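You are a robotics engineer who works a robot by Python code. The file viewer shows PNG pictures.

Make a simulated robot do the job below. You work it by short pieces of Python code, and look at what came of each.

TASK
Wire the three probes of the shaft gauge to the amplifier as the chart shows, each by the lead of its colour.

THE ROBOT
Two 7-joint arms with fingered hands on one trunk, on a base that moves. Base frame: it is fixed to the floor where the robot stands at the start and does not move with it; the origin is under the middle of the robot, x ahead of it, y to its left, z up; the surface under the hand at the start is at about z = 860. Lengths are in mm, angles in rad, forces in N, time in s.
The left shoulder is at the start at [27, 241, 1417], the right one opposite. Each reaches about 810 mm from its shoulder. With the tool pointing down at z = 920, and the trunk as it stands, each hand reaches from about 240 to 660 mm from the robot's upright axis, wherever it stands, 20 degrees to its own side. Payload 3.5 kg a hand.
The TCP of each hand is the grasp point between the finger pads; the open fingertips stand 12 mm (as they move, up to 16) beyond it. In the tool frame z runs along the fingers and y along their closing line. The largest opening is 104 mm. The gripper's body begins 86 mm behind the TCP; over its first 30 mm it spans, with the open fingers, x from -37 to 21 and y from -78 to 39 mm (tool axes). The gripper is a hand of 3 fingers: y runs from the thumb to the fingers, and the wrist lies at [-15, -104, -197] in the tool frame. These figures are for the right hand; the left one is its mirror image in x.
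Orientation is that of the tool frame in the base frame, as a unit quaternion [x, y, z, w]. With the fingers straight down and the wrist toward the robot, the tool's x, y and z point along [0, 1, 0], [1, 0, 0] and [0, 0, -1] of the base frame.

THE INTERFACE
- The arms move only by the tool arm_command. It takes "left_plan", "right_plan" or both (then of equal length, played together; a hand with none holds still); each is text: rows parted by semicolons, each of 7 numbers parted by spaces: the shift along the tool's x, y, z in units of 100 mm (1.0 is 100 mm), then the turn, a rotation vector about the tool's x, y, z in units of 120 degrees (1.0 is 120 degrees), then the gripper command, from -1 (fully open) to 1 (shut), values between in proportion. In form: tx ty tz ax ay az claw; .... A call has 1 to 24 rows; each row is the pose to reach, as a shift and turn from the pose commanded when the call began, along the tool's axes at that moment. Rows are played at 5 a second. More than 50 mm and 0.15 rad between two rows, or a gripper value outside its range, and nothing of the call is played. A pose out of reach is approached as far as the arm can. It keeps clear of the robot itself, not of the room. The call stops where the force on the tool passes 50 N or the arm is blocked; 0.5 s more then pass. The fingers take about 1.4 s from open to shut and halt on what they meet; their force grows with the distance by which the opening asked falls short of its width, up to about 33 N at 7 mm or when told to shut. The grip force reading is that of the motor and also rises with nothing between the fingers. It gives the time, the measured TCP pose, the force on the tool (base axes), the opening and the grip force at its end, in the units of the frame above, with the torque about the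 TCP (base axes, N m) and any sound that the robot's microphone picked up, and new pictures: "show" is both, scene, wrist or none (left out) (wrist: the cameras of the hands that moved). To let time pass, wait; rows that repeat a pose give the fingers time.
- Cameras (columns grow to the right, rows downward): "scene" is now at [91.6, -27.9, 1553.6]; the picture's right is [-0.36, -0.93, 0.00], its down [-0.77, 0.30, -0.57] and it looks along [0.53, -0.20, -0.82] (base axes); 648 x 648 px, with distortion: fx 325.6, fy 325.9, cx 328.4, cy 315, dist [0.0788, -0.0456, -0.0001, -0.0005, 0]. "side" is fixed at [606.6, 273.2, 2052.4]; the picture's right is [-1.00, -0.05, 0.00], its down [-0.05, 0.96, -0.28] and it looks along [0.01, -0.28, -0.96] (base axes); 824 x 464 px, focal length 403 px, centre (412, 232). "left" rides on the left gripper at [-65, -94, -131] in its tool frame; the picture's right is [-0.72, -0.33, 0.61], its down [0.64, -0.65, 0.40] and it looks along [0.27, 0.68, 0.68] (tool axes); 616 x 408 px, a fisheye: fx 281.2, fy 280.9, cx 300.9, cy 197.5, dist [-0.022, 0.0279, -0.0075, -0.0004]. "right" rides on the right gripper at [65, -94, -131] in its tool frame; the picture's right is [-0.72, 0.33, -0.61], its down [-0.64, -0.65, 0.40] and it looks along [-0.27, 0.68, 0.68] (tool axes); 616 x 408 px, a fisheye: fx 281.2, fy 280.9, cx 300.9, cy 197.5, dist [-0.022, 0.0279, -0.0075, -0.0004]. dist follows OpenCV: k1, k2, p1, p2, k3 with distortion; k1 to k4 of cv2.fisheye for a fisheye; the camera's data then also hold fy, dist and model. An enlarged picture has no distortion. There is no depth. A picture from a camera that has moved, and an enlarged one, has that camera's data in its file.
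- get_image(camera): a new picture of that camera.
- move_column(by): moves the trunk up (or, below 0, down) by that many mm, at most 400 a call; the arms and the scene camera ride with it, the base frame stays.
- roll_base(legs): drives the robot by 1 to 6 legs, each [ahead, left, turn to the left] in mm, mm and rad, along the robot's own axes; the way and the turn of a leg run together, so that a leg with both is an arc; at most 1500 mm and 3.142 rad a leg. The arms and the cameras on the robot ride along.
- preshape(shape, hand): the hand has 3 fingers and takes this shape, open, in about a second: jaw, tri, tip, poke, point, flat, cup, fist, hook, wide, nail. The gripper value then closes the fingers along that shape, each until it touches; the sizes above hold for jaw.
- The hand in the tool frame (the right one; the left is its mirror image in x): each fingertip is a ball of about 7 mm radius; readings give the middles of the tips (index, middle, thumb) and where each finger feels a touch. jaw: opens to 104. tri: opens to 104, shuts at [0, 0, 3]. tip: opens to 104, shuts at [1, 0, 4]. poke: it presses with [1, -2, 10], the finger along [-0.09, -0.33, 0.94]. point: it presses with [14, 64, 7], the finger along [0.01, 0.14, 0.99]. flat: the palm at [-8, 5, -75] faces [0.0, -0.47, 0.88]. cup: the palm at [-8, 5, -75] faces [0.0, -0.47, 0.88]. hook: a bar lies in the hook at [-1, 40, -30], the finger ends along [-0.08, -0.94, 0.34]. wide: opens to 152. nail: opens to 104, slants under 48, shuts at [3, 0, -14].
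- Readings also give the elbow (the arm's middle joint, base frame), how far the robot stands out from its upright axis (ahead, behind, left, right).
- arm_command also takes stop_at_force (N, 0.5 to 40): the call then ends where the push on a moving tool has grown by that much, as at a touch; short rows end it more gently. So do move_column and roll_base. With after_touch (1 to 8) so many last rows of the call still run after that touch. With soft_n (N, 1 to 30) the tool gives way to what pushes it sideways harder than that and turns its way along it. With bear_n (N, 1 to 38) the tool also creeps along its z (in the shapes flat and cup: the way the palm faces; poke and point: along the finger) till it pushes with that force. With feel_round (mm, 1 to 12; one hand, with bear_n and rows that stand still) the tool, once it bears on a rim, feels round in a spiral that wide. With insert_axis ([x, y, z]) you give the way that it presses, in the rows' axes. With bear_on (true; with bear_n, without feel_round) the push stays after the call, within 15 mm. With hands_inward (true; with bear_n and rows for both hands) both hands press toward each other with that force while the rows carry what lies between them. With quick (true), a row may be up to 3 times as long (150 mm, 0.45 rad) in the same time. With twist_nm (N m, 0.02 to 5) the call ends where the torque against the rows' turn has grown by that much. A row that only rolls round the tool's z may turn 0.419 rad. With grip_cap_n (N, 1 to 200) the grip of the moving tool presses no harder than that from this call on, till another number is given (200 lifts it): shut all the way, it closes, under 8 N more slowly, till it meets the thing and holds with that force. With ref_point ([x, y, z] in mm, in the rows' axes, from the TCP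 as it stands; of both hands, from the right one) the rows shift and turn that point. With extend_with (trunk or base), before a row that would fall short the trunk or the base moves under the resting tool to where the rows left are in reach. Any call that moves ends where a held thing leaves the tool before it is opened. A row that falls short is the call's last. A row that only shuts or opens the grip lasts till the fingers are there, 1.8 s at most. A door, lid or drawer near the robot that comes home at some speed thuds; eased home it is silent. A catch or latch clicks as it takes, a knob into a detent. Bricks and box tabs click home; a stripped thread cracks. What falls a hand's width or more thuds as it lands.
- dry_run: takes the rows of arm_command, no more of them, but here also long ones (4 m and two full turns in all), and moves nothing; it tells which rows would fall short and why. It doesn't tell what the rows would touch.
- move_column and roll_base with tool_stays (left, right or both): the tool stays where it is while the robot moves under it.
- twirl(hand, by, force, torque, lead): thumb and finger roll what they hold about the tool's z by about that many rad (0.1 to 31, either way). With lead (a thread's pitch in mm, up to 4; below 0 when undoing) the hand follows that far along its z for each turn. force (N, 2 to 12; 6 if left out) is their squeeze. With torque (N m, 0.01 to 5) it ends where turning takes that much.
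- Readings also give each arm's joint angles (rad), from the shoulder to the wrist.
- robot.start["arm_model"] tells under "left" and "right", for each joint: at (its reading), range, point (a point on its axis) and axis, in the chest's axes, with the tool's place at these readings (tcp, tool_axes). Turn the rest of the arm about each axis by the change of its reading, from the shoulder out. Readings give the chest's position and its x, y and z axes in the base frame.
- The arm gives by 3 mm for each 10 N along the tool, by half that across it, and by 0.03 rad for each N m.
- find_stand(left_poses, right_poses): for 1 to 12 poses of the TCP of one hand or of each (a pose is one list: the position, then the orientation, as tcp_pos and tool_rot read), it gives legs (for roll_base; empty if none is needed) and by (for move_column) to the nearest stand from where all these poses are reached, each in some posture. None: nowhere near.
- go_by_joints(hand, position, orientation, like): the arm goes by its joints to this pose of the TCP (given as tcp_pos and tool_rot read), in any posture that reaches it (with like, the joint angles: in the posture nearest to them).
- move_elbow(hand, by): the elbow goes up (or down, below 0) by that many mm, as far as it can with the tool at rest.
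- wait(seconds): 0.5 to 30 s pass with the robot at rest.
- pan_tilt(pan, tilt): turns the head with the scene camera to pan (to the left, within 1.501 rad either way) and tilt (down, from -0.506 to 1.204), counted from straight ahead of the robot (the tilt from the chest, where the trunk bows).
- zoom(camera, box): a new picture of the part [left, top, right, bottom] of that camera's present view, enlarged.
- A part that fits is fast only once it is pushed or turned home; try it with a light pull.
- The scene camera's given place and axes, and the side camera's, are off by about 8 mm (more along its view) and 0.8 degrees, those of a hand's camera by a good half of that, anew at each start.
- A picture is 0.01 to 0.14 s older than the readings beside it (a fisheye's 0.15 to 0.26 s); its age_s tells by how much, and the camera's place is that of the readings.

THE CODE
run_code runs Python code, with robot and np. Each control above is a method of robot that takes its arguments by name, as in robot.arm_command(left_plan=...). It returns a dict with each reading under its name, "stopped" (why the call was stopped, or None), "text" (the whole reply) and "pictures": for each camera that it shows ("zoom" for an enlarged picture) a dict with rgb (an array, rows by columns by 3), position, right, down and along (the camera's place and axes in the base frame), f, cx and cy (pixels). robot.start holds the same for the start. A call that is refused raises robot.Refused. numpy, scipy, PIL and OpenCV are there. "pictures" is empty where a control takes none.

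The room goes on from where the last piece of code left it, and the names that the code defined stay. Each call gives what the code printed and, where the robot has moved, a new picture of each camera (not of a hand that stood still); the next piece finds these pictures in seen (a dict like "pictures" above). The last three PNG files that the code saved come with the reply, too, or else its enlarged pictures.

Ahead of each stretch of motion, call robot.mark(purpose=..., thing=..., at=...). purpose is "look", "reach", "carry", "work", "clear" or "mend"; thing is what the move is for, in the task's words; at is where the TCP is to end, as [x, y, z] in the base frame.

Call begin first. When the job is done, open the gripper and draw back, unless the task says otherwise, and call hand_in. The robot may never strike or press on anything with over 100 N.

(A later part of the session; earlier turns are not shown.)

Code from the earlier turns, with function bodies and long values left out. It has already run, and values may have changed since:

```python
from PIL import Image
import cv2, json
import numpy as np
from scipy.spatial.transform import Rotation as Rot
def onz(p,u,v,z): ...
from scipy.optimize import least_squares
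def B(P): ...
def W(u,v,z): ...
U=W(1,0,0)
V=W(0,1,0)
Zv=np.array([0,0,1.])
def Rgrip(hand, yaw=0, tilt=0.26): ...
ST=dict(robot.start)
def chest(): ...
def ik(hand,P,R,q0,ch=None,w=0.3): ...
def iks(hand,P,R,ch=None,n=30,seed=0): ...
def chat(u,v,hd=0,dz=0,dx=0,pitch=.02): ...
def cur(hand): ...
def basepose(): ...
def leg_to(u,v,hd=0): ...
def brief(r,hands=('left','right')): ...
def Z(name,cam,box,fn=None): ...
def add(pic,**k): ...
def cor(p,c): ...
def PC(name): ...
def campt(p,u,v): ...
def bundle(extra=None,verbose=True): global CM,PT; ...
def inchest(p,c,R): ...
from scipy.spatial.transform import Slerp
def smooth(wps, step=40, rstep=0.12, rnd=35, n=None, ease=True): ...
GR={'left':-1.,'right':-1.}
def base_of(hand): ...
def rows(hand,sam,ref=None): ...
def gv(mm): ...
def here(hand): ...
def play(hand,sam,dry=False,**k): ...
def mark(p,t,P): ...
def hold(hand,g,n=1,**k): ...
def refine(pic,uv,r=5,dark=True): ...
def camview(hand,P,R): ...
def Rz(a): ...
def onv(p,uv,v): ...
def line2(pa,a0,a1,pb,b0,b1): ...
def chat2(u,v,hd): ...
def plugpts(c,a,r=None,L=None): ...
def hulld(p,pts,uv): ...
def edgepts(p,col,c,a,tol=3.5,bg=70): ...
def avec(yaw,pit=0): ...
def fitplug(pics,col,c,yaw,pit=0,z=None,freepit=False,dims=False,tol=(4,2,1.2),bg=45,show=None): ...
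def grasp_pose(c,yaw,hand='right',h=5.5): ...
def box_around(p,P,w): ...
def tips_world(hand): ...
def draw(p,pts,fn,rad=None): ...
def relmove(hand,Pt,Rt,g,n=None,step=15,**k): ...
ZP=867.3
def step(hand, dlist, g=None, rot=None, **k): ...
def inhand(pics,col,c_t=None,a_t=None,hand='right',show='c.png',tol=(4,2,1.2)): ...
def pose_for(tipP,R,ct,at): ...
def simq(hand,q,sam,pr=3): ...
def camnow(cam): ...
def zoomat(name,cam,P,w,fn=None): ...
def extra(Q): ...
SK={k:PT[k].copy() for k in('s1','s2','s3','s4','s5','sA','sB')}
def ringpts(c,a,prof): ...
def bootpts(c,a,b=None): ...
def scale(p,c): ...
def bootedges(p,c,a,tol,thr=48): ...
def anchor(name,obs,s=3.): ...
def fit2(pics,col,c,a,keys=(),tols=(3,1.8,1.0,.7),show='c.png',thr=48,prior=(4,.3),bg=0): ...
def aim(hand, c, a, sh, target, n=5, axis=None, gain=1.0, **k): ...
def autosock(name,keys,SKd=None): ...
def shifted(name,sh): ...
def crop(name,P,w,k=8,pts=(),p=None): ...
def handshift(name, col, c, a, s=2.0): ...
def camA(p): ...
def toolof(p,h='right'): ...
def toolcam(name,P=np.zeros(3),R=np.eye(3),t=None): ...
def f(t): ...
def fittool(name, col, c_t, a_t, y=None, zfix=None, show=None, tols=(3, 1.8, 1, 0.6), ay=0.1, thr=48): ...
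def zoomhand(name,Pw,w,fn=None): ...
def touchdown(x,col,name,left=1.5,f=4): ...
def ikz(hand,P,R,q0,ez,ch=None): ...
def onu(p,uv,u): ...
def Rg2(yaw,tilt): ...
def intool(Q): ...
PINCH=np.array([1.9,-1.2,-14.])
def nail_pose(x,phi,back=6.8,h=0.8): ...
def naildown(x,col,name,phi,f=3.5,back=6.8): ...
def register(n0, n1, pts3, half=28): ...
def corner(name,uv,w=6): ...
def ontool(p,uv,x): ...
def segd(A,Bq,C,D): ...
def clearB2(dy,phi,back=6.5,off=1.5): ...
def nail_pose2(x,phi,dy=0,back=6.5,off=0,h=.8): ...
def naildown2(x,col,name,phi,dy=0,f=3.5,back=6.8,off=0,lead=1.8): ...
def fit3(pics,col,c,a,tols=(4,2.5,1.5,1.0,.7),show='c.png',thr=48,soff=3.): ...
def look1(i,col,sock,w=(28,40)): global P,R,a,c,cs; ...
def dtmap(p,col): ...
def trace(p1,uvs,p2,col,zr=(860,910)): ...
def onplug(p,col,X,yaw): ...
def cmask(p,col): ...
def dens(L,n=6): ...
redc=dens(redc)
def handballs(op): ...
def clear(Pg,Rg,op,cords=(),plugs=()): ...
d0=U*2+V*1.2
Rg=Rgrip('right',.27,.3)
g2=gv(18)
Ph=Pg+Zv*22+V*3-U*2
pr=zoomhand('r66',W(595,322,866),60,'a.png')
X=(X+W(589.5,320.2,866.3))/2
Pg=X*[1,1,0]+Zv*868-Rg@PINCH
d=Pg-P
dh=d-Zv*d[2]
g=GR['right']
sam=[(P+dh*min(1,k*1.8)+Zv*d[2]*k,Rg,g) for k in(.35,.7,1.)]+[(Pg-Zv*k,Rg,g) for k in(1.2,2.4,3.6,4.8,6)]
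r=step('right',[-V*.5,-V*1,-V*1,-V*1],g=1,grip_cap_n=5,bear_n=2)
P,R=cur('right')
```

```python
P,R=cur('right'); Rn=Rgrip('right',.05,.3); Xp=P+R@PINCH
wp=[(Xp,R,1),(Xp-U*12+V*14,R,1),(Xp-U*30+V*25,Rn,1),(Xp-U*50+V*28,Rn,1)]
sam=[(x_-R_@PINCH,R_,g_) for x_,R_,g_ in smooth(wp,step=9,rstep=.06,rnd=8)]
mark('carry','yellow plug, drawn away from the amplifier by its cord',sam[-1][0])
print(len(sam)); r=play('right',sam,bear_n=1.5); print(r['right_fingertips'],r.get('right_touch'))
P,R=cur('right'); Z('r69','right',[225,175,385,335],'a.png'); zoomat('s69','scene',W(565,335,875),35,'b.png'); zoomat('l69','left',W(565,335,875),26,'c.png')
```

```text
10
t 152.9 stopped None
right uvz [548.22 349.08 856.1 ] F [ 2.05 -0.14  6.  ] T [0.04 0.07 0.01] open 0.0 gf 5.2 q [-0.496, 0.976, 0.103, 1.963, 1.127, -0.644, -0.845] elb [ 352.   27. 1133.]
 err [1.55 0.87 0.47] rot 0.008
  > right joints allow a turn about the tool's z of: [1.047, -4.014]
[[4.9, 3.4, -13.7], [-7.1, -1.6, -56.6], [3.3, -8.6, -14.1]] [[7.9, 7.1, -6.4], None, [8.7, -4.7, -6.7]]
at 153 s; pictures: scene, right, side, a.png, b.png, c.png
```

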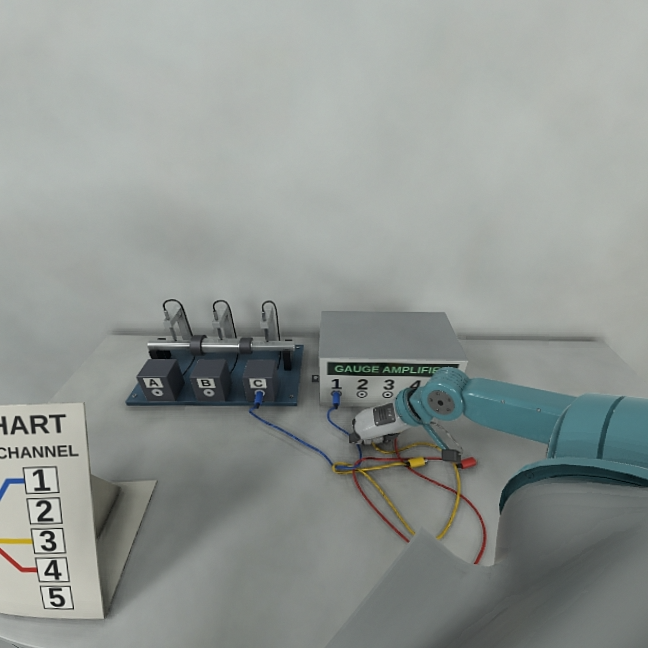

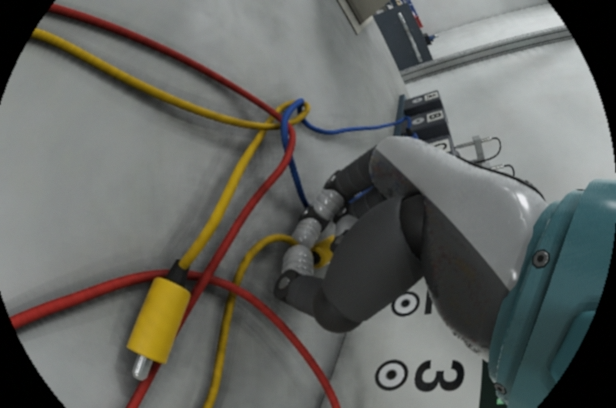

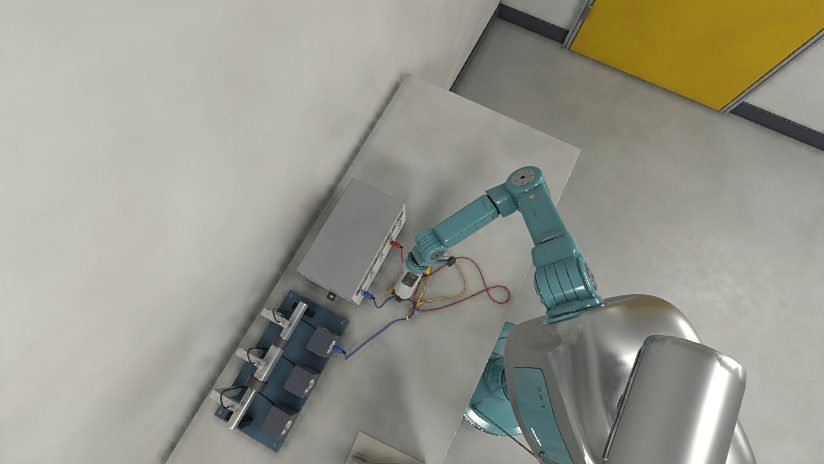

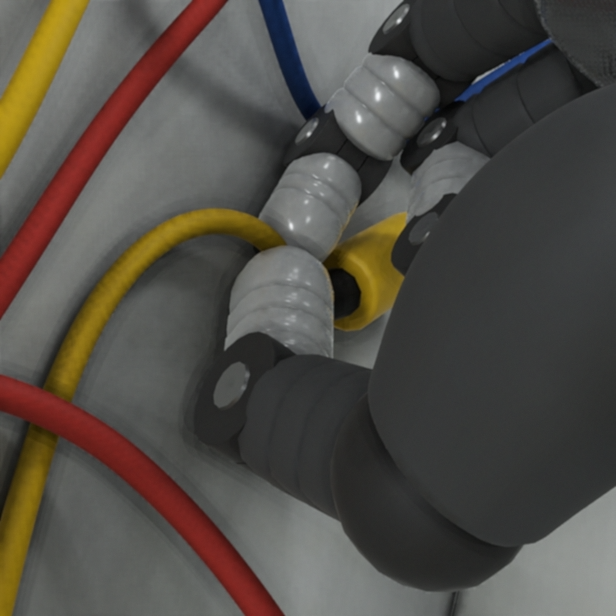

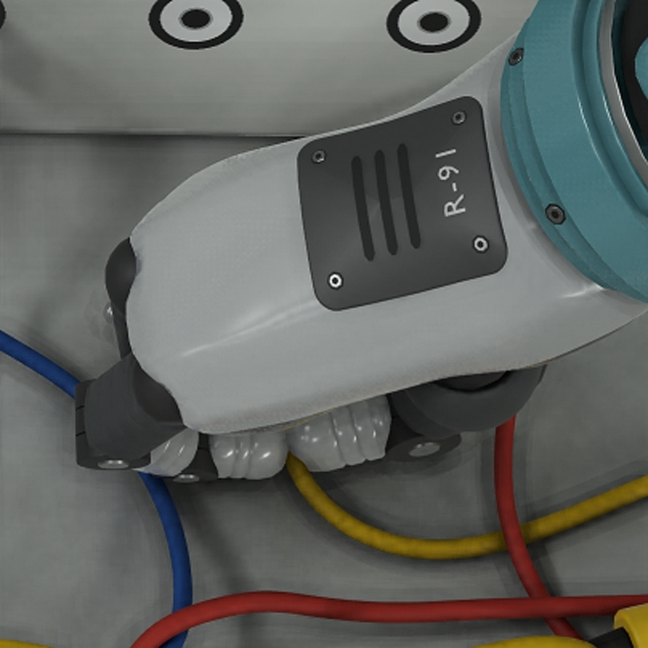

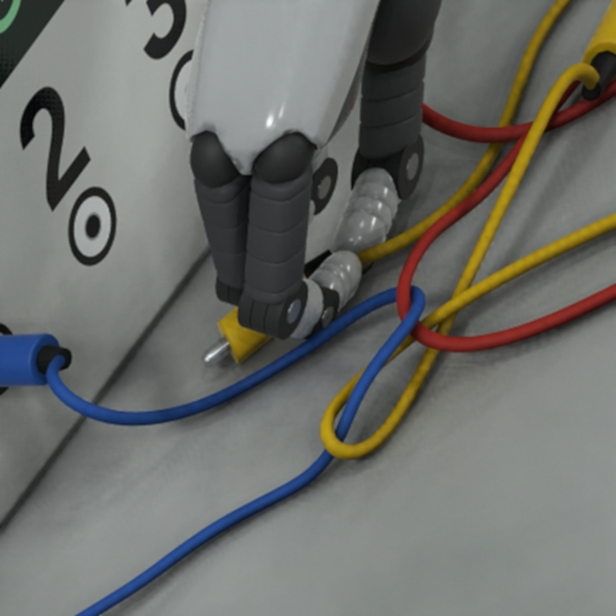

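```python
P,R=cur('right'); Xp=P+R@np.array([4,-2.5,-13.]); Rn=Rgrip('right',-.68,.3)
wp=[(Xp+Zv*.5,R,1),(Xp+U*4-V*2+Zv*.8,Rn,1)]
sam=[(x_-R_@np.array([4,-2.5,-13.]),R_,g_) for x_,R_,g_ in smooth(wp,step=9,rstep=.12,rnd=8)]
print(len(sam)); simq('right',np.array(ST['right_joint angles']),sam)
r=play('right',sam,bear_n=1.5); print(r['right_fingertips'],r.get('right_touch'))
P,R=cur('right'); Z('r70','right',[225,175,385,335],'a.png'); zoomat('s70','scene',W(565,335,875),35,'b.png'); zoomat('l70','left',W(565,335,875),26,'c.png')
```

```text
9
    [549. 349. 857.] [-0.5   0.95  0.12  1.98  1.07 -0.66 -0.79] 0.0 [ 346.   27. 1129.]
    [551. 346. 857.] [-0.47  0.71  0.19  2.06  0.7  -0.82 -0.47] 0.0 [ 299.   45. 1084.]
    [552. 342. 857.] [-0.41  0.49  0.22  2.12  0.37 -0.99 -0.23] 0.0 [ 258.   83. 1044.]
    [552. 341. 857.] [-0.38  0.42  0.22  2.14  0.27 -1.05 -0.16] 0.0 [ 248.   98. 1033.]
t 155.1 stopped None
right uvz [551.03 340.01 856.9 ] F [-0.07  0.85  1.1 ] T [-0.01  0.02  0.01] open 0.0 gf 2.7 q [-0.391, 0.442, 0.211, 2.143, 0.267, -1.052, -0.124] elb [ 251.   93. 1036.]
 err [-1.17 -1.23  0.04] rot 0.007
  > right joints allow a turn about the tool's z of: [0.524, -4.363]
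[[3.4, 4.0, -13.5], [-8.2, -2.6, -54.2], [2.9, -10.0, -14.6]] None
at 156 s; pictures: scene, right, side, a.png, b.png, c.png
```

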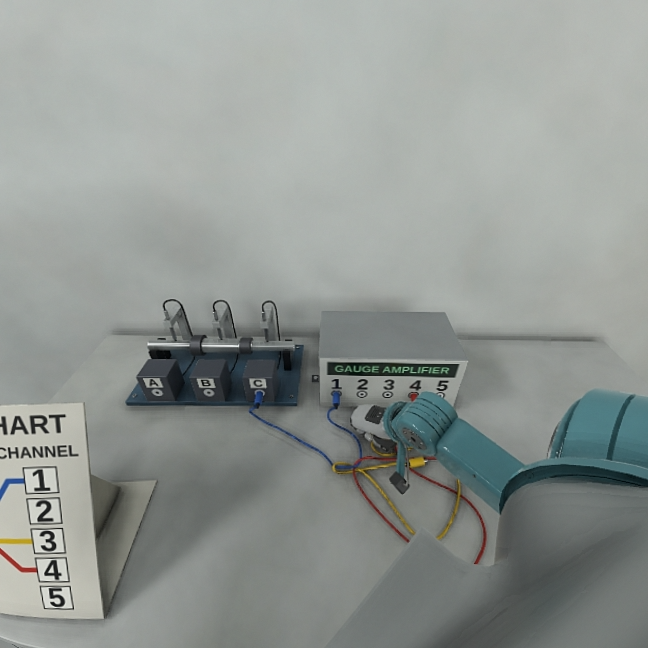

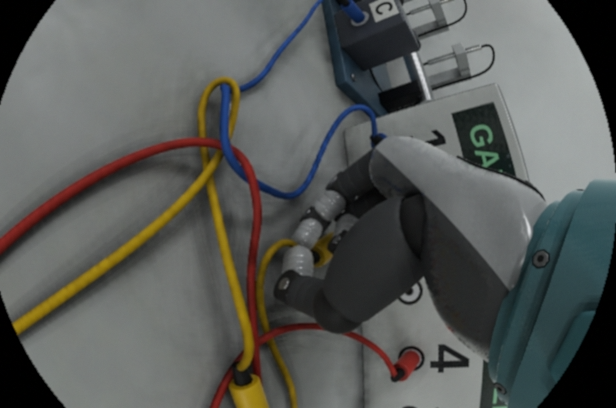

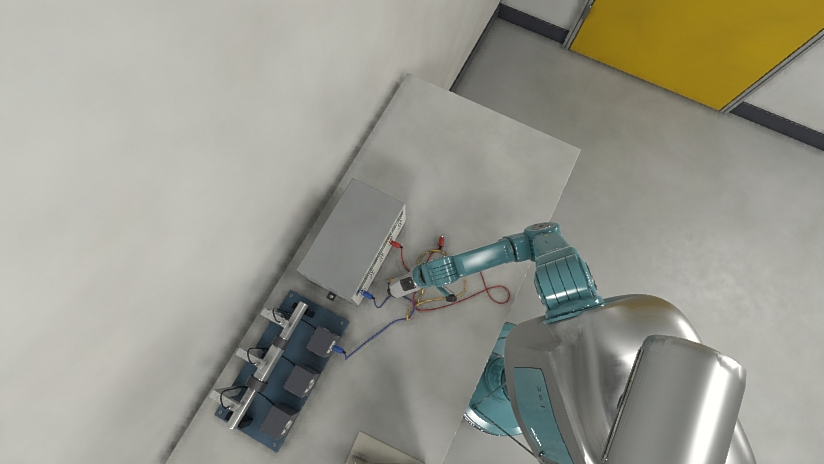

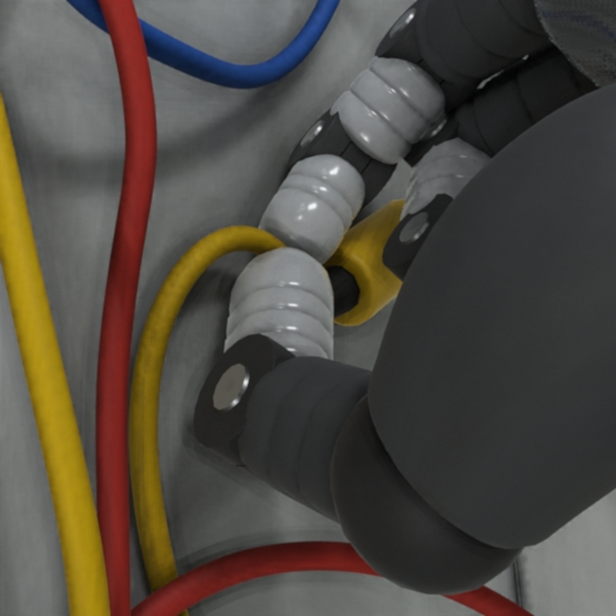

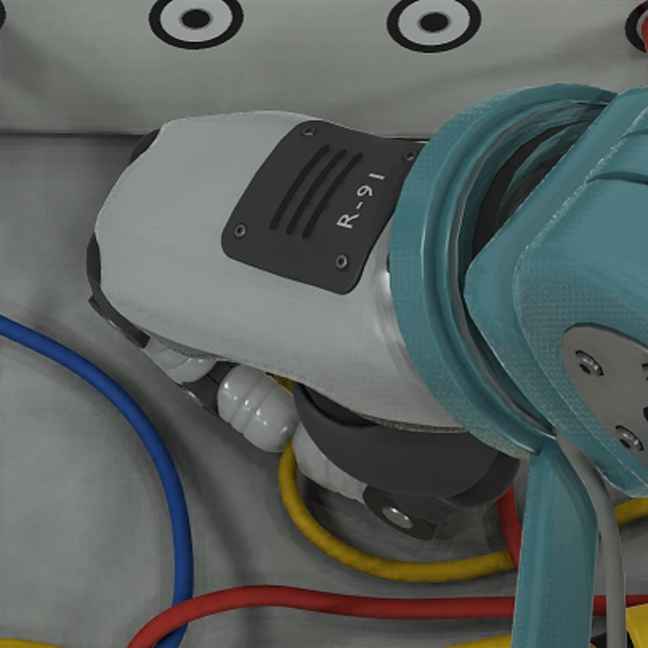

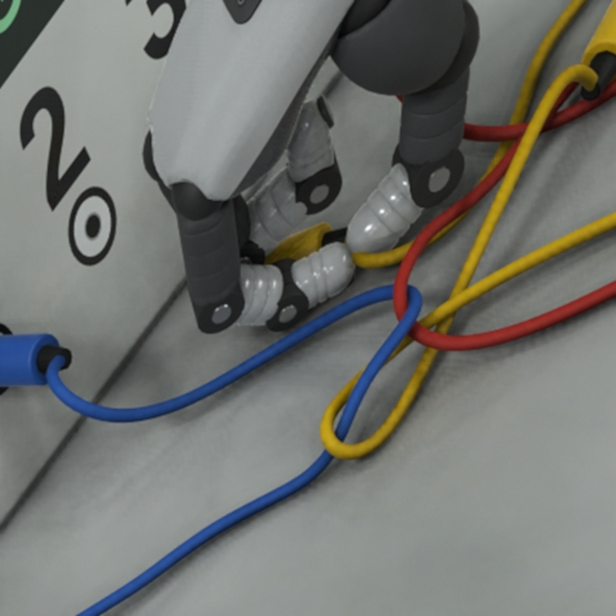

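```python
P,R=cur('right'); xY1=fitplug([toolcam('r70',P,R)],'yellow',W(568,349,ZP),.35,z=ZP,tol=(7,4,2,1.2),show='c.png')
if not(0<xY1[3]<.7): xY1=np.r_[W(568,349,ZP),.35,0,7.33,28.6]
Pg,Rg=nail_pose2(xY1,.28,back=7); g=gv(25); Ph=Pg+Zv*24-U*3
sam=[(P,R,gv(8)),(P+Zv*4,R,gv(12)),(P+Zv*12,R,gv(18))]+smooth([(P+Zv*12,R,gv(18)),(P+Zv*24+U*3,Rgrip('right',-.45,.3),g),(Ph,Rg,g)],step=12,rstep=.125,rnd=8)[1:]
mark('reach','first plug of the yellow lead',Pg)
print(len(sam)); r=play('right',sam,grip_cap_n=12)
P,R=cur('right'); pr=zoomhand('r71',xY1[:3],60,'a.png'); zoomat('l71','left',W(565,335,875),26,'b.png')
xY1=fitplug([pr],'yellow',xY1[:3],xY1[3],z=ZP,tol=(7,4,2,1.2),show='c.png')
```

```text
yellow uvz [573.11 344.49 867.3 ] yaw 0.377 pit 0.0 r,L [ 7.32 28.6 ] n [140] rms 0.35
13
t 159.0 stopped None
right uvz [567.95 347.49 879.5 ] F [ 0.74  0.79 -0.3 ] T [ 0.01 -0.02  0.01] open 24.0 gf 0.1 q [-0.37, 1.082, 0.096, 1.805, 1.618, -0.841, -1.414] elb [ 387.   34. 1155.]
 err [-0.5   2.37  0.33] rot 0.007
  > right joints allow a turn about the tool's z of: [1.571, -3.491]
yellow uvz [564.2 346.3 867.3] yaw 0.47 pit 0.0 r,L [ 7.33 28.6 ] n [144] rms 0.38
at 159 s; pictures: scene, right, side, a.png, b.png, c.png
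```

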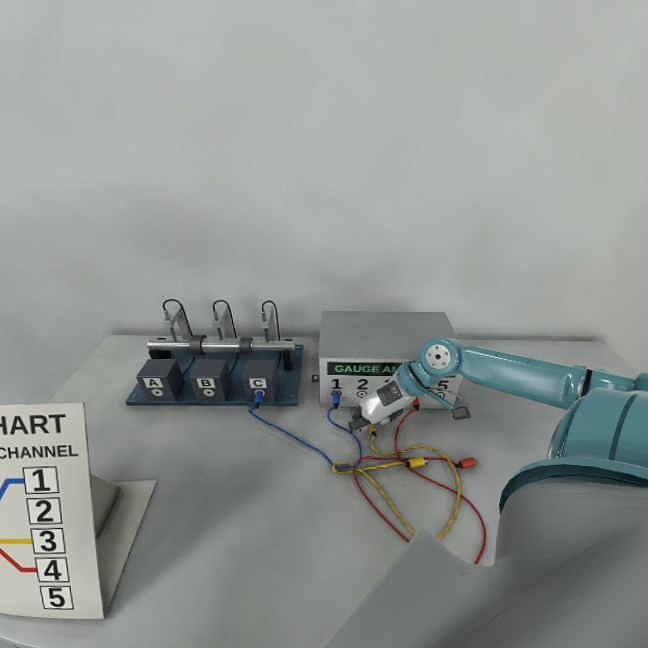

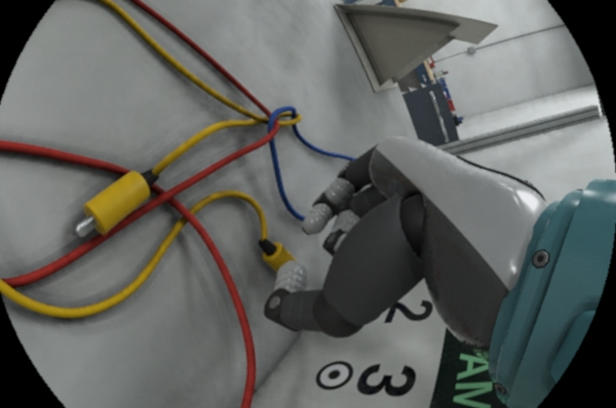

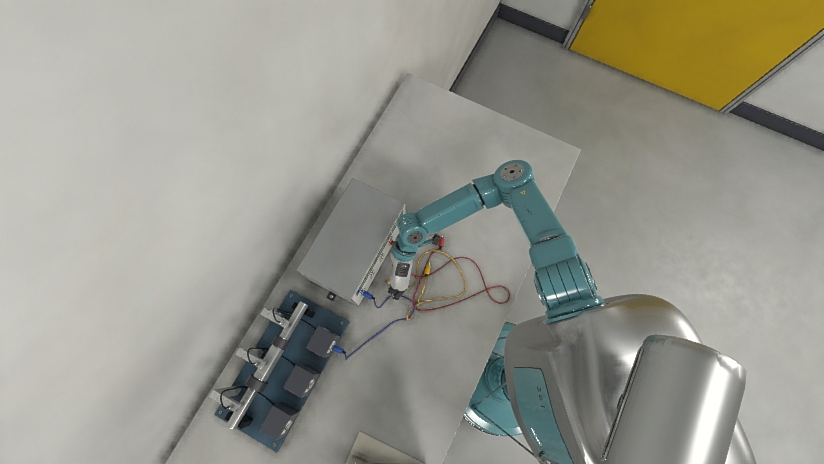

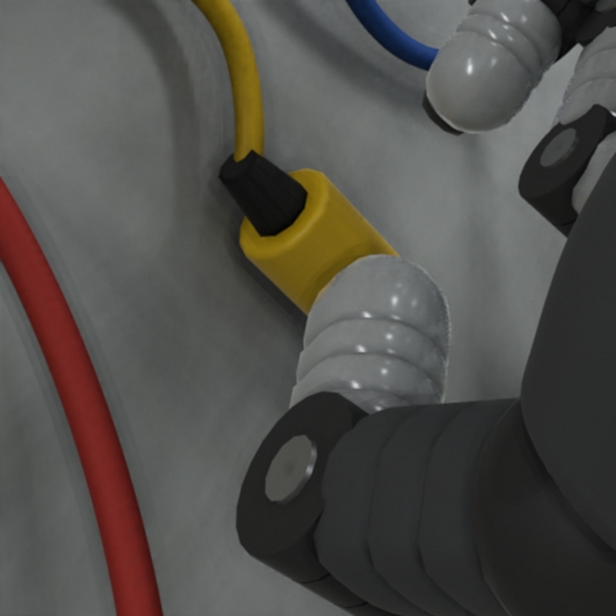

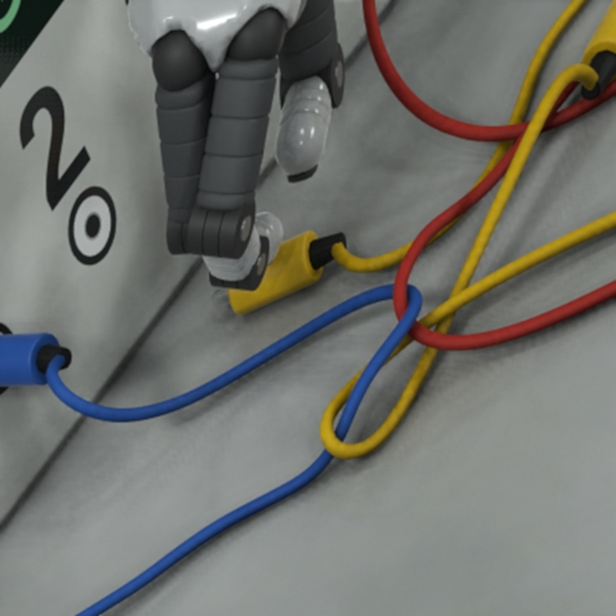

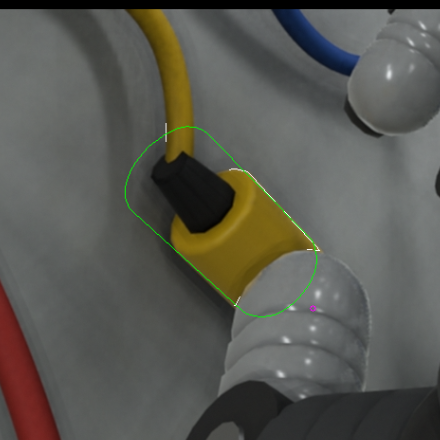

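```python
x0=xY1[:3]+avec(.45)*9
xl=fitplug([PC('l71')],'yellow',x0,.45,z=ZP,tol=(5,3,1.2))
def fitlying(p,col,c,yaw,z=ZP,tols=(3,1.8,1,.6),thr=48,show='c.png'):
    x=np.r_[c[:2],yaw]; x0=x.copy(); C=lambda y:np.r_[y[:2],z]
    for tl in tols:
        e1=edgepts(p,col,C(x),avec(x[2]),tl,0)[0]; e2=bootedges(p,C(x),avec(x[2]),tl,thr); sc=scale(p,C(x))
        def f(v):
            r=[]
            for pts,e in((plugpts(C(v),avec(v[2])),e1),(bootpts(C(v),avec(v[2])),e2)):
                if len(e):
                    d=hulld(p,pts,e)[0]/sc; k=tl/4
                    r+=list(np.where(d<0,-k*np.sqrt(np.log1p((d/k)**2)),k*np.sqrt(2*(np.sqrt(1+(d/k)**2)-1)))/.25*np.sqrt(3/sc)*.5)
            return np.r_[r,(v[:2]-x0[:2])/6,(v[2]-x0[2])/.3]
        x=least_squares(f,x,x_scale=[1,1,.05]).x
    im=np.asarray(p['rgb']).astype(np.uint8).copy()
    for pts in(plugpts(C(x),avec(x[2])),bootpts(C(x),avec(x[2]))): cv2.polylines(im,[hulld(p,pts,np.zeros((1,2)))[1].round().astype(np.int32)],True,(0,255,0),1)
    if show: Image.fromarray(im).save(show)
    print(col,B(C(x)),'yaw',round(x[2],3)); return np.r_[C(x),x[2],0,7.33,28.6]
xY1=fitlying(pr,'yellow',x0,.45)
bluec=dens(np.array([W(592,418,903),W(580,428,890),W(560,405,870),W(540,378,864),W(505,372,864)]))
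for phi in(.25,.3):
  for dy in(-.1,0):
    Pg,Rg=nail_pose2(xY1,phi,dy,back=7); print(phi,dy,clear(Pg,Rg,25,[('red',redc),('blue',bluec)],[('R1',W(615.6,250,903.5),U),('B2',W(615,418,903.5),U)]))
```

```text
yellow uvz [570.48 348.65 867.3 ] yaw 1.061 pit 0.0 r,L [ 7.33 28.6 ] n [87] rms 0.7
yellow [573.65 350.81 867.3 ] yaw 0.441
0.25 -0.1 {'red': 7.8, 'blue': -0.7, 'R1': 40.4, 'B2': 43.2, 'amp': 15.5, 'table': 0.8}
0.25 0 {'red': 9.7, 'blue': -1.5, 'R1': 38.8, 'B2': 45.4, 'amp': 6.3, 'table': 0.8}
0.3 -0.1 {'red': 6.8, 'blue': -0.8, 'R1': 40.6, 'B2': 44.6, 'amp': 22.2, 'table': 0.8}
0.3 0 {'red': 8.4, 'blue': -1.7, 'R1': 38.6, 'B2': 46.9, 'amp': 12.7, 'table': 0.8}
at 159 s; pictures: c.png
```

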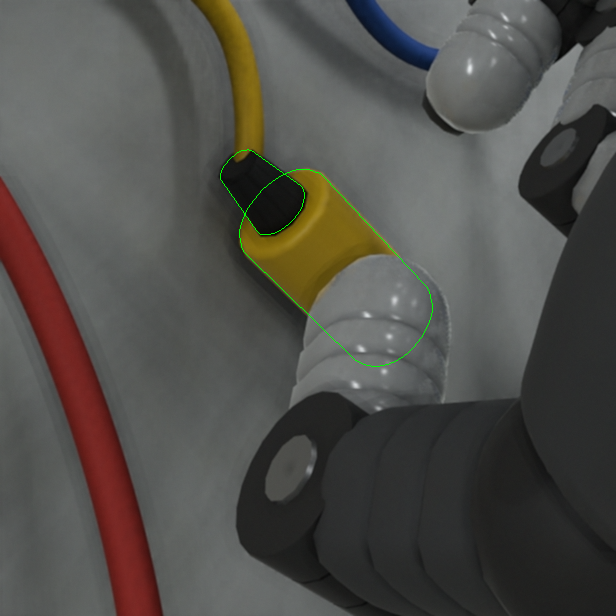

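```python
ps=PC('s70'); pl=PC('l71')
o=autosock('s70',['s2','s3']); ps=anchor('s70',o); ol={'s2':refine('l71',(93,226),12)}; pl=anchor('l71',ol)
cb=trace(ps,[(12,328),(60,352),(105,378),(140,415),(165,460),(178,510),(183,560)],pl,'blue',(858,895))
bluec=dens(cb)
for op in(25,22):
  for off in(0,2):
    for dy in(-.1,0):
        Pg,Rg=nail_pose2(xY1,.3,dy,back=7,off=off); print(op,off,dy,clear(Pg,Rg,op,[('red',redc),('blue',bluec)]))
```

```text
s70 shift [ 0.22 -0.2  -0.98] res 0.05
l71 shift [ 0.5   1.61 -1.2 ] res 0.01
blue (np.int64(12), np.int64(330)) [566.1 405.3 871.5] 6.1
blue (np.int64(59), np.int64(353)) [563.8 394.6 866.5] 5.6
blue (np.int64(101), np.int64(381)) [558.2 385.3 864.5] 5.7
blue (np.int64(139), np.int64(421)) [548.1 377.4 864.8] 5.7
blue (np.int64(161), np.int64(457)) [538.1 373.2 866.5] 5.8
blue (np.int64(178), np.int64(511)) [522.3 370.8 871. ] 6.3
blue (np.int64(183), np.int64(560)) [508.8 370.9 874.5] 6.3
25 0 -0.1 {'red': 6.8, 'blue': -4.5, 'amp': 22.2, 'table': 0.8}
25 0 0 {'red': 8.4, 'blue': -4.7, 'amp': 12.7, 'table': 0.8}
25 2 -0.1 {'red': 5.6, 'blue': -4.2, 'amp': 21.3, 'table': 0.8}
25 2 0 {'red': 7.2, 'blue': -4.4, 'amp': 11.9, 'table': 0.8}
22 0 -0.1 {'red': 7.6, 'blue': -4.4, 'amp': 22.2, 'table': 0.8}
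22 0 0 {'red': 9.1, 'blue': -4.6, 'amp': 12.7, 'table': 0.8}
22 2 -0.1 {'red': 6.4, 'blue': -3.7, 'amp': 21.3, 'table': 0.8}
22 2 0 {'red': 7.9, 'blue': -3.9, 'amp': 11.9, 'table': 0.8}
at 159 s; pictures: none, as the robot has not moved
```

```python
def naildown3(x,col,name,phi,dy=0,f=3.5,back=6.8,off=0,lead=1.8):
    Pg,Rg=nail_pose2(x,phi,dy,back,off); P,R=cur('right'); g=GR['right']; d=Pg-P; dh=d-Zv*d[2]
    ks=(.2,.45,.7,.88,1.0) if abs(d[2])>28 else (.25,.55,.85,1.)
    sam=[(P+dh*min(1,k*lead)+Zv*d[2]*k,Rg if k>.3 else Slerp([0,1],Rot.from_matrix([R,Rg]))(.5).as_matrix(),g) for k in ks]+[(Pg-Zv*k,Rg,g) for k in(1.2,2.4,3.6,4.8,6)]
    r=play('right',sam,stop_at_force=f); print(r['right_fingertips'],r.get('right_touch'))
    P,R=cur('right'); Z(name,'right',[245,195,365,315]); p=toolcam(name,P,R); tw=tips_world('right')[[0,2]]
    x=fitlying(p,col,x[:3],x[3],z=tw[:,2].min()-8.0+7.33,tols=(5,3,1.8,1,.6),show='a.png'); a=avec(x[3])
    print('tips along',(tw-x[:3])@a,'left',(tw-x[:3])@np.cross(Zv,a),'z',tw[:,2],'plug in tool',R.T@(x[:3]-P),R.T@a)
    return x
xY1=naildown3(xY1,'yellow','r72',.29,-.02,back=7,off=4.0)
zoomat('l72','left',W(565,345,875),24,'b.png')
```

```text
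t 161.0 stopped stopped in row 6 (right hand): the force on the tool changed by as much as was asked; the commanded pose now lies on the row's line, as far along as the tool got
right uvz [574.25 345.36 856.4 ] F [0.14 0.18 1.1 ] T [0.05 0.03 0.03] open 24.5 gf 0.0 q [-0.272, 1.038, 0.007, 1.71, 1.62, -0.869, -1.518] elb [ 387.   47. 1134.]
 err [ 0.4  -2.32  7.17] rot 0.006
  > right joints allow a turn about the tool's z of: [1.571, -3.491]
  > stopped in row 6 (right hand): the force on the tool changed by as much as was asked; the commanded pose now lies on the row's line, as far along as the tool got
[[1.7, 19.7, -13.9], [-8.6, -2.9, -47.5], [2.1, -19.6, -14.8]] [[5.7, 14.4, -7.0], None, None]
yellow [573.24 347.25 868.52] yaw 0.426
tips along [-5.27 -6.18] left [ 17.64 -21.65] z [869.19 870.08] plug in tool [ -3.27   2.1  -11.68] [-0.96  0.01  0.28]
at 161 s; pictures: scene, right, side, a.png, b.png
```

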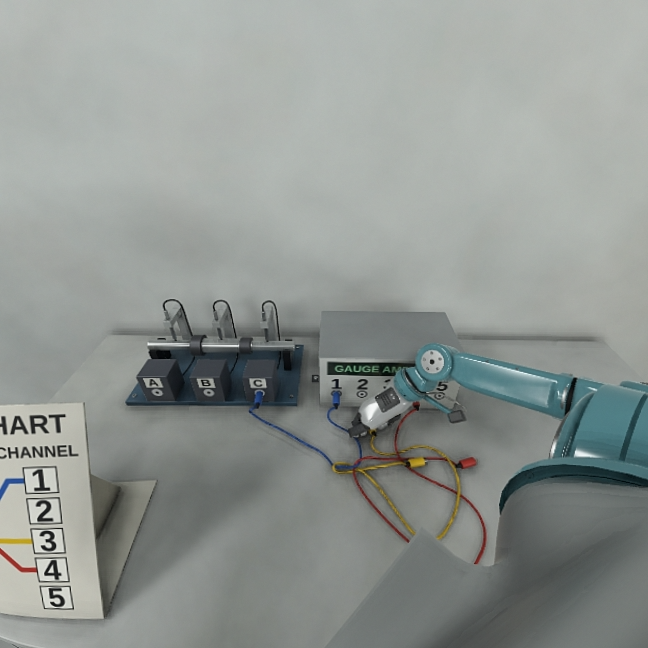

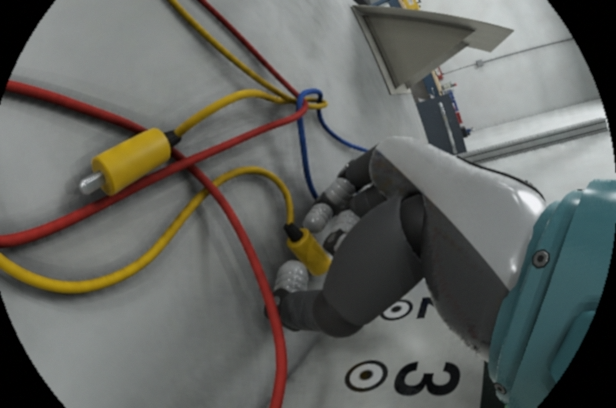

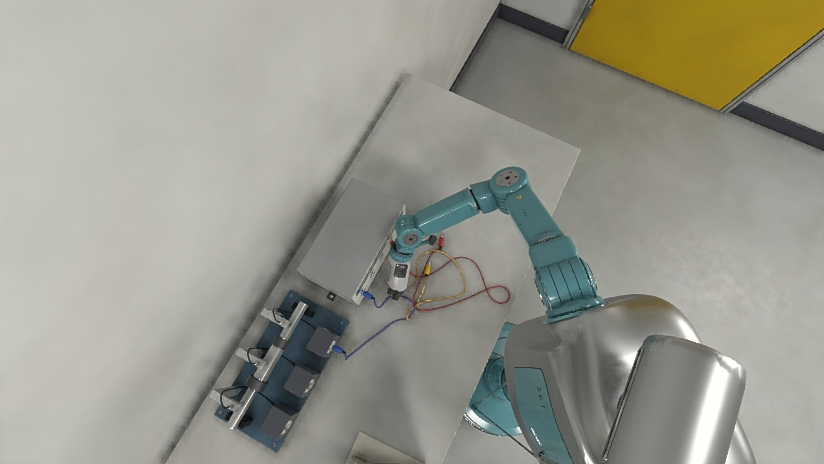

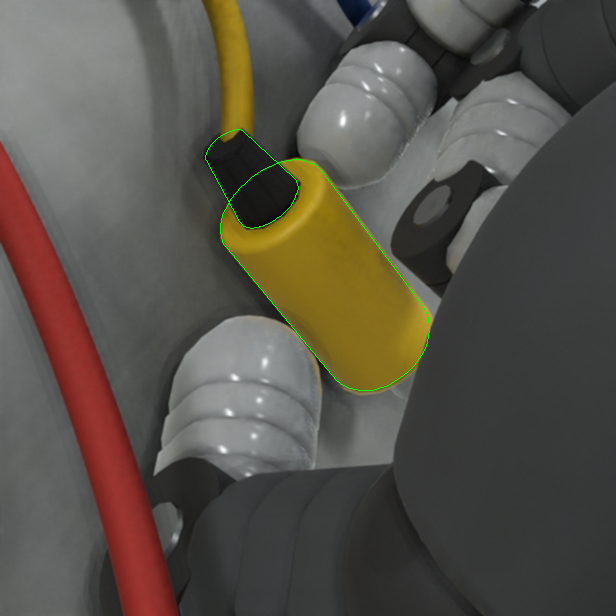

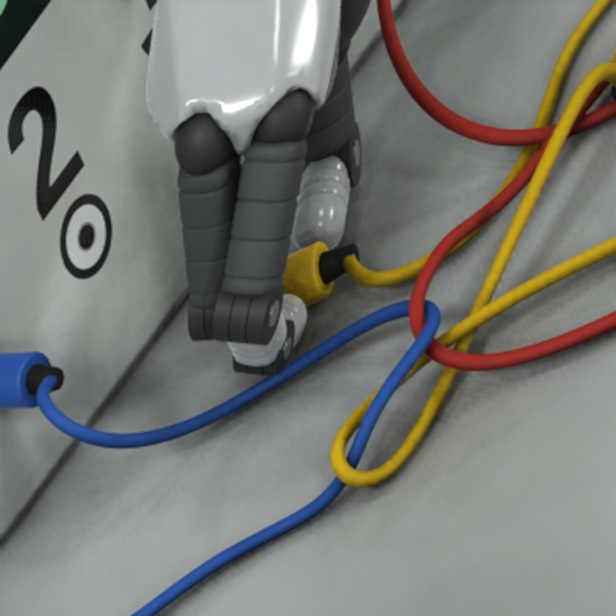

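```python
a=avec(xY1[3]); l=np.cross(Zv,a); d=-a*1.5+l*2
r=step('right',[d*.5,d*.9,d,d],g=1,grip_cap_n=5,bear_n=3); print(r['right_fingertips'],r.get('right_touch'))
P,R=cur('right'); Z('r73','right',[245,195,365,315]); ct,at=fittool('r73','yellow',np.array([-4.,-1,-12]),np.array([-.95,0,.3]),y=np.array(r['right_fingertips'])[[0,2],1].mean()+.2,show='c.png')
```

```text
t 162.3 stopped None
right uvz [571.39 347.22 854.8 ] F [0.07 1.03 2.  ] T [-0.    0.01  0.  ] open 11.4 gf 4.9 q [-0.276, 1.038, 0.009, 1.716, 1.616, -0.866, -1.513] elb [ 387.   47. 1134.]
 err [-0.67  0.66 -1.6 ] rot 0.002
  > right joints allow a turn about the tool's z of: [1.571, -3.491]
[[4.0, 13.0, -13.6], [-8.7, -2.9, -50.7], [3.5, -14.3, -15.0]] [[4.0, 7.7, -13.5], None, [3.3, -7.7, -15.1]]
r73 centre [ -3.39  -0.48 -12.6 ] axis [-0.96  0.01  0.27]
at 162 s; pictures: scene, right, side, c.png
```

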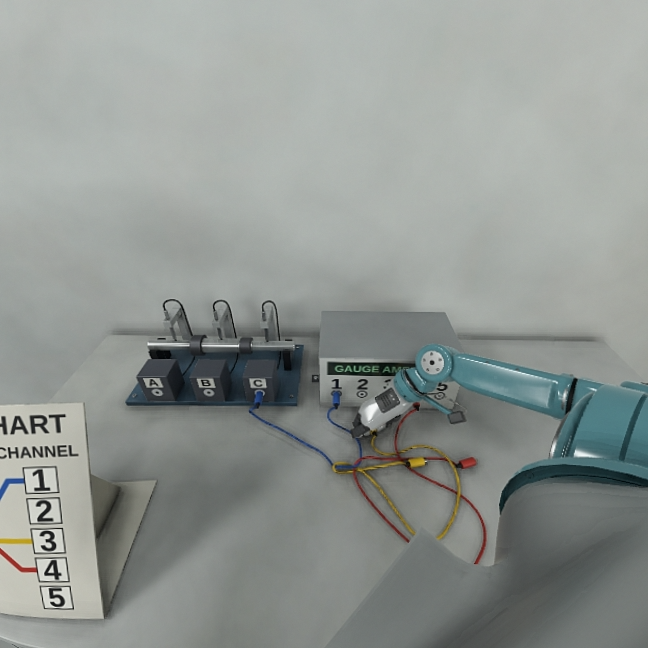

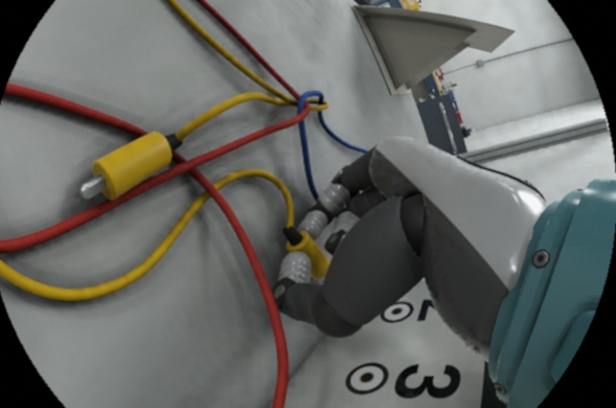

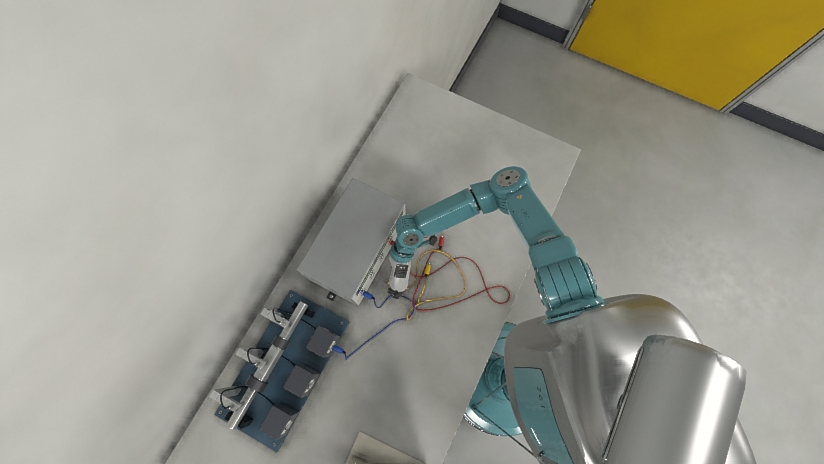

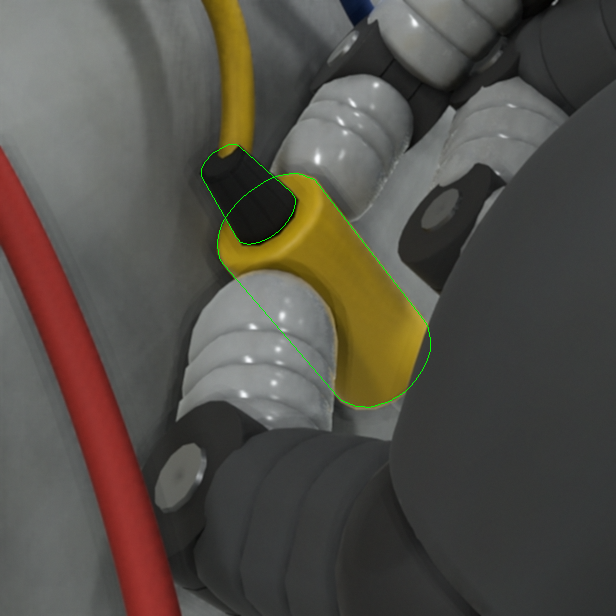

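```python
P,R=cur('right'); g=1
Rn=Rgrip('right',-.01,.29); print(B(Rn@at))
OFF=W(-2.8,0,1.2)
Pn=pose_for(SK['s3']+OFF-U*20+Zv*2,Rn,ct,at)
P1=P+Zv*16-U*1
Rm=Slerp([0,1],Rot.from_matrix([R,Rn]))(.6).as_matrix()
sam=[(P+Zv*3,R,g),(P+Zv*9,R,g),(P1,R,g)]+smooth([(P1,R,g),(P+Zv*46-V*10,Rm,g),(Pn+Zv*8-U*6+V*5,Rn,g),(Pn,Rn,g)],step=14,rstep=.1,rnd=12)[1:]
obs=([('red',redc)],[('R1',W(615.6,250,903.5),U),('B2',W(615,418,903.5),U)])
for s_ in sam[3::2]+sam[-1:]: print(B(s_[0]).round(),clear(s_[0],s_[1],11,*obs))
for k in(-5,9): print(k,clear(pose_for(SK['s3']+U*k,Rn,ct,at),Rn,11,*obs))
print(len(sam)); simq('right',np.array(ST['right_joint angles']),sam)
mark('carry','yellow plug to channel 3',pose_for(SK['s3']+U*9,Rn,ct,at))
r=play('right',sam,grip_cap_n=14)
P,R=cur('right'); c,a=P+R@ct,R@at
look1(74,'yellow',SK['s3'])
```

```text
[1.   0.   0.01]
[571. 343. 883.] {'red': 18.0, 'R1': 48.4, 'B2': 51.5, 'amp': 31.0, 'table': 28.2}
[572. 334. 899.] {'red': 24.8, 'R1': 48.5, 'B2': 54.7, 'amp': 43.8, 'table': 44.6}
[578. 314. 899.] {'red': 16.7, 'R1': 33.3, 'B2': 61.6, 'amp': 42.6, 'table': 44.9}
[584. 306. 893.] {'red': 7.9, 'R1': 23.4, 'B2': 62.9, 'amp': 36.7, 'table': 38.9}
[584. 306. 893.] {'red': 7.9, 'R1': 23.4, 'B2': 62.9, 'amp': 36.7, 'table': 38.9}
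-5 {'red': 6.1, 'R1': 13.3, 'B2': 56.1, 'amp': 18.9, 'table': 35.7}
9 {'red': 14.0, 'R1': 9.6, 'B2': 54.3, 'amp': 4.9, 'table': 35.7}
10
    [571. 347. 858.] [-0.28  1.04  0.01  1.72  1.61 -0.87 -1.5 ] 0.0 [ 388.   47. 1138.]
    [571. 343. 883.] [-0.41  1.08  0.14  1.84  1.56 -0.81 -1.32] 0.0 [ 383.   33. 1154.]
    [575. 324. 901.] [-0.59  1.02  0.34  1.97  1.35 -0.77 -0.99] 0.0 [ 356.   15. 1156.]
    [584. 306. 893.] [-0.62  0.98  0.38  1.94  1.33 -0.75 -0.96] 0.0 [ 345.   13. 1151.]
t 164.8 stopped None
right uvz [583.1  307.11 893.9 ] F [-0.42 -0.53 -0.6 ] T [ 0.02  0.02 -0.01] open 9.3 gf 6.3 q [-0.648, 1.023, 0.368, 1.939, 1.346, -0.705, -0.953] elb [ 350.   14. 1161.]
 err [-0.72  0.75  0.53] rot 0.004
  > right joints allow a turn about the tool's z of: [1.396, -3.142]
[[4.5, 11.2, -12.4], [-8.2, -2.3, -59.1], [3.5, -14.3, -15.0]] [[3.7, 7.5, -14.5], None, [3.7, -8.6, -15.3]]
yellow centre [582.4  306.25 906.89] yaw 0.018 pitch 0.006 tip [605.69 306.66 907.04] offsets [0.79 0.28 0.83 1.98]
in tool [ -3.07  -0.86 -12.64] [-0.96  0.02  0.28]
at 165 s; pictures: scene, right, side, b.png, a.png, c.png
```

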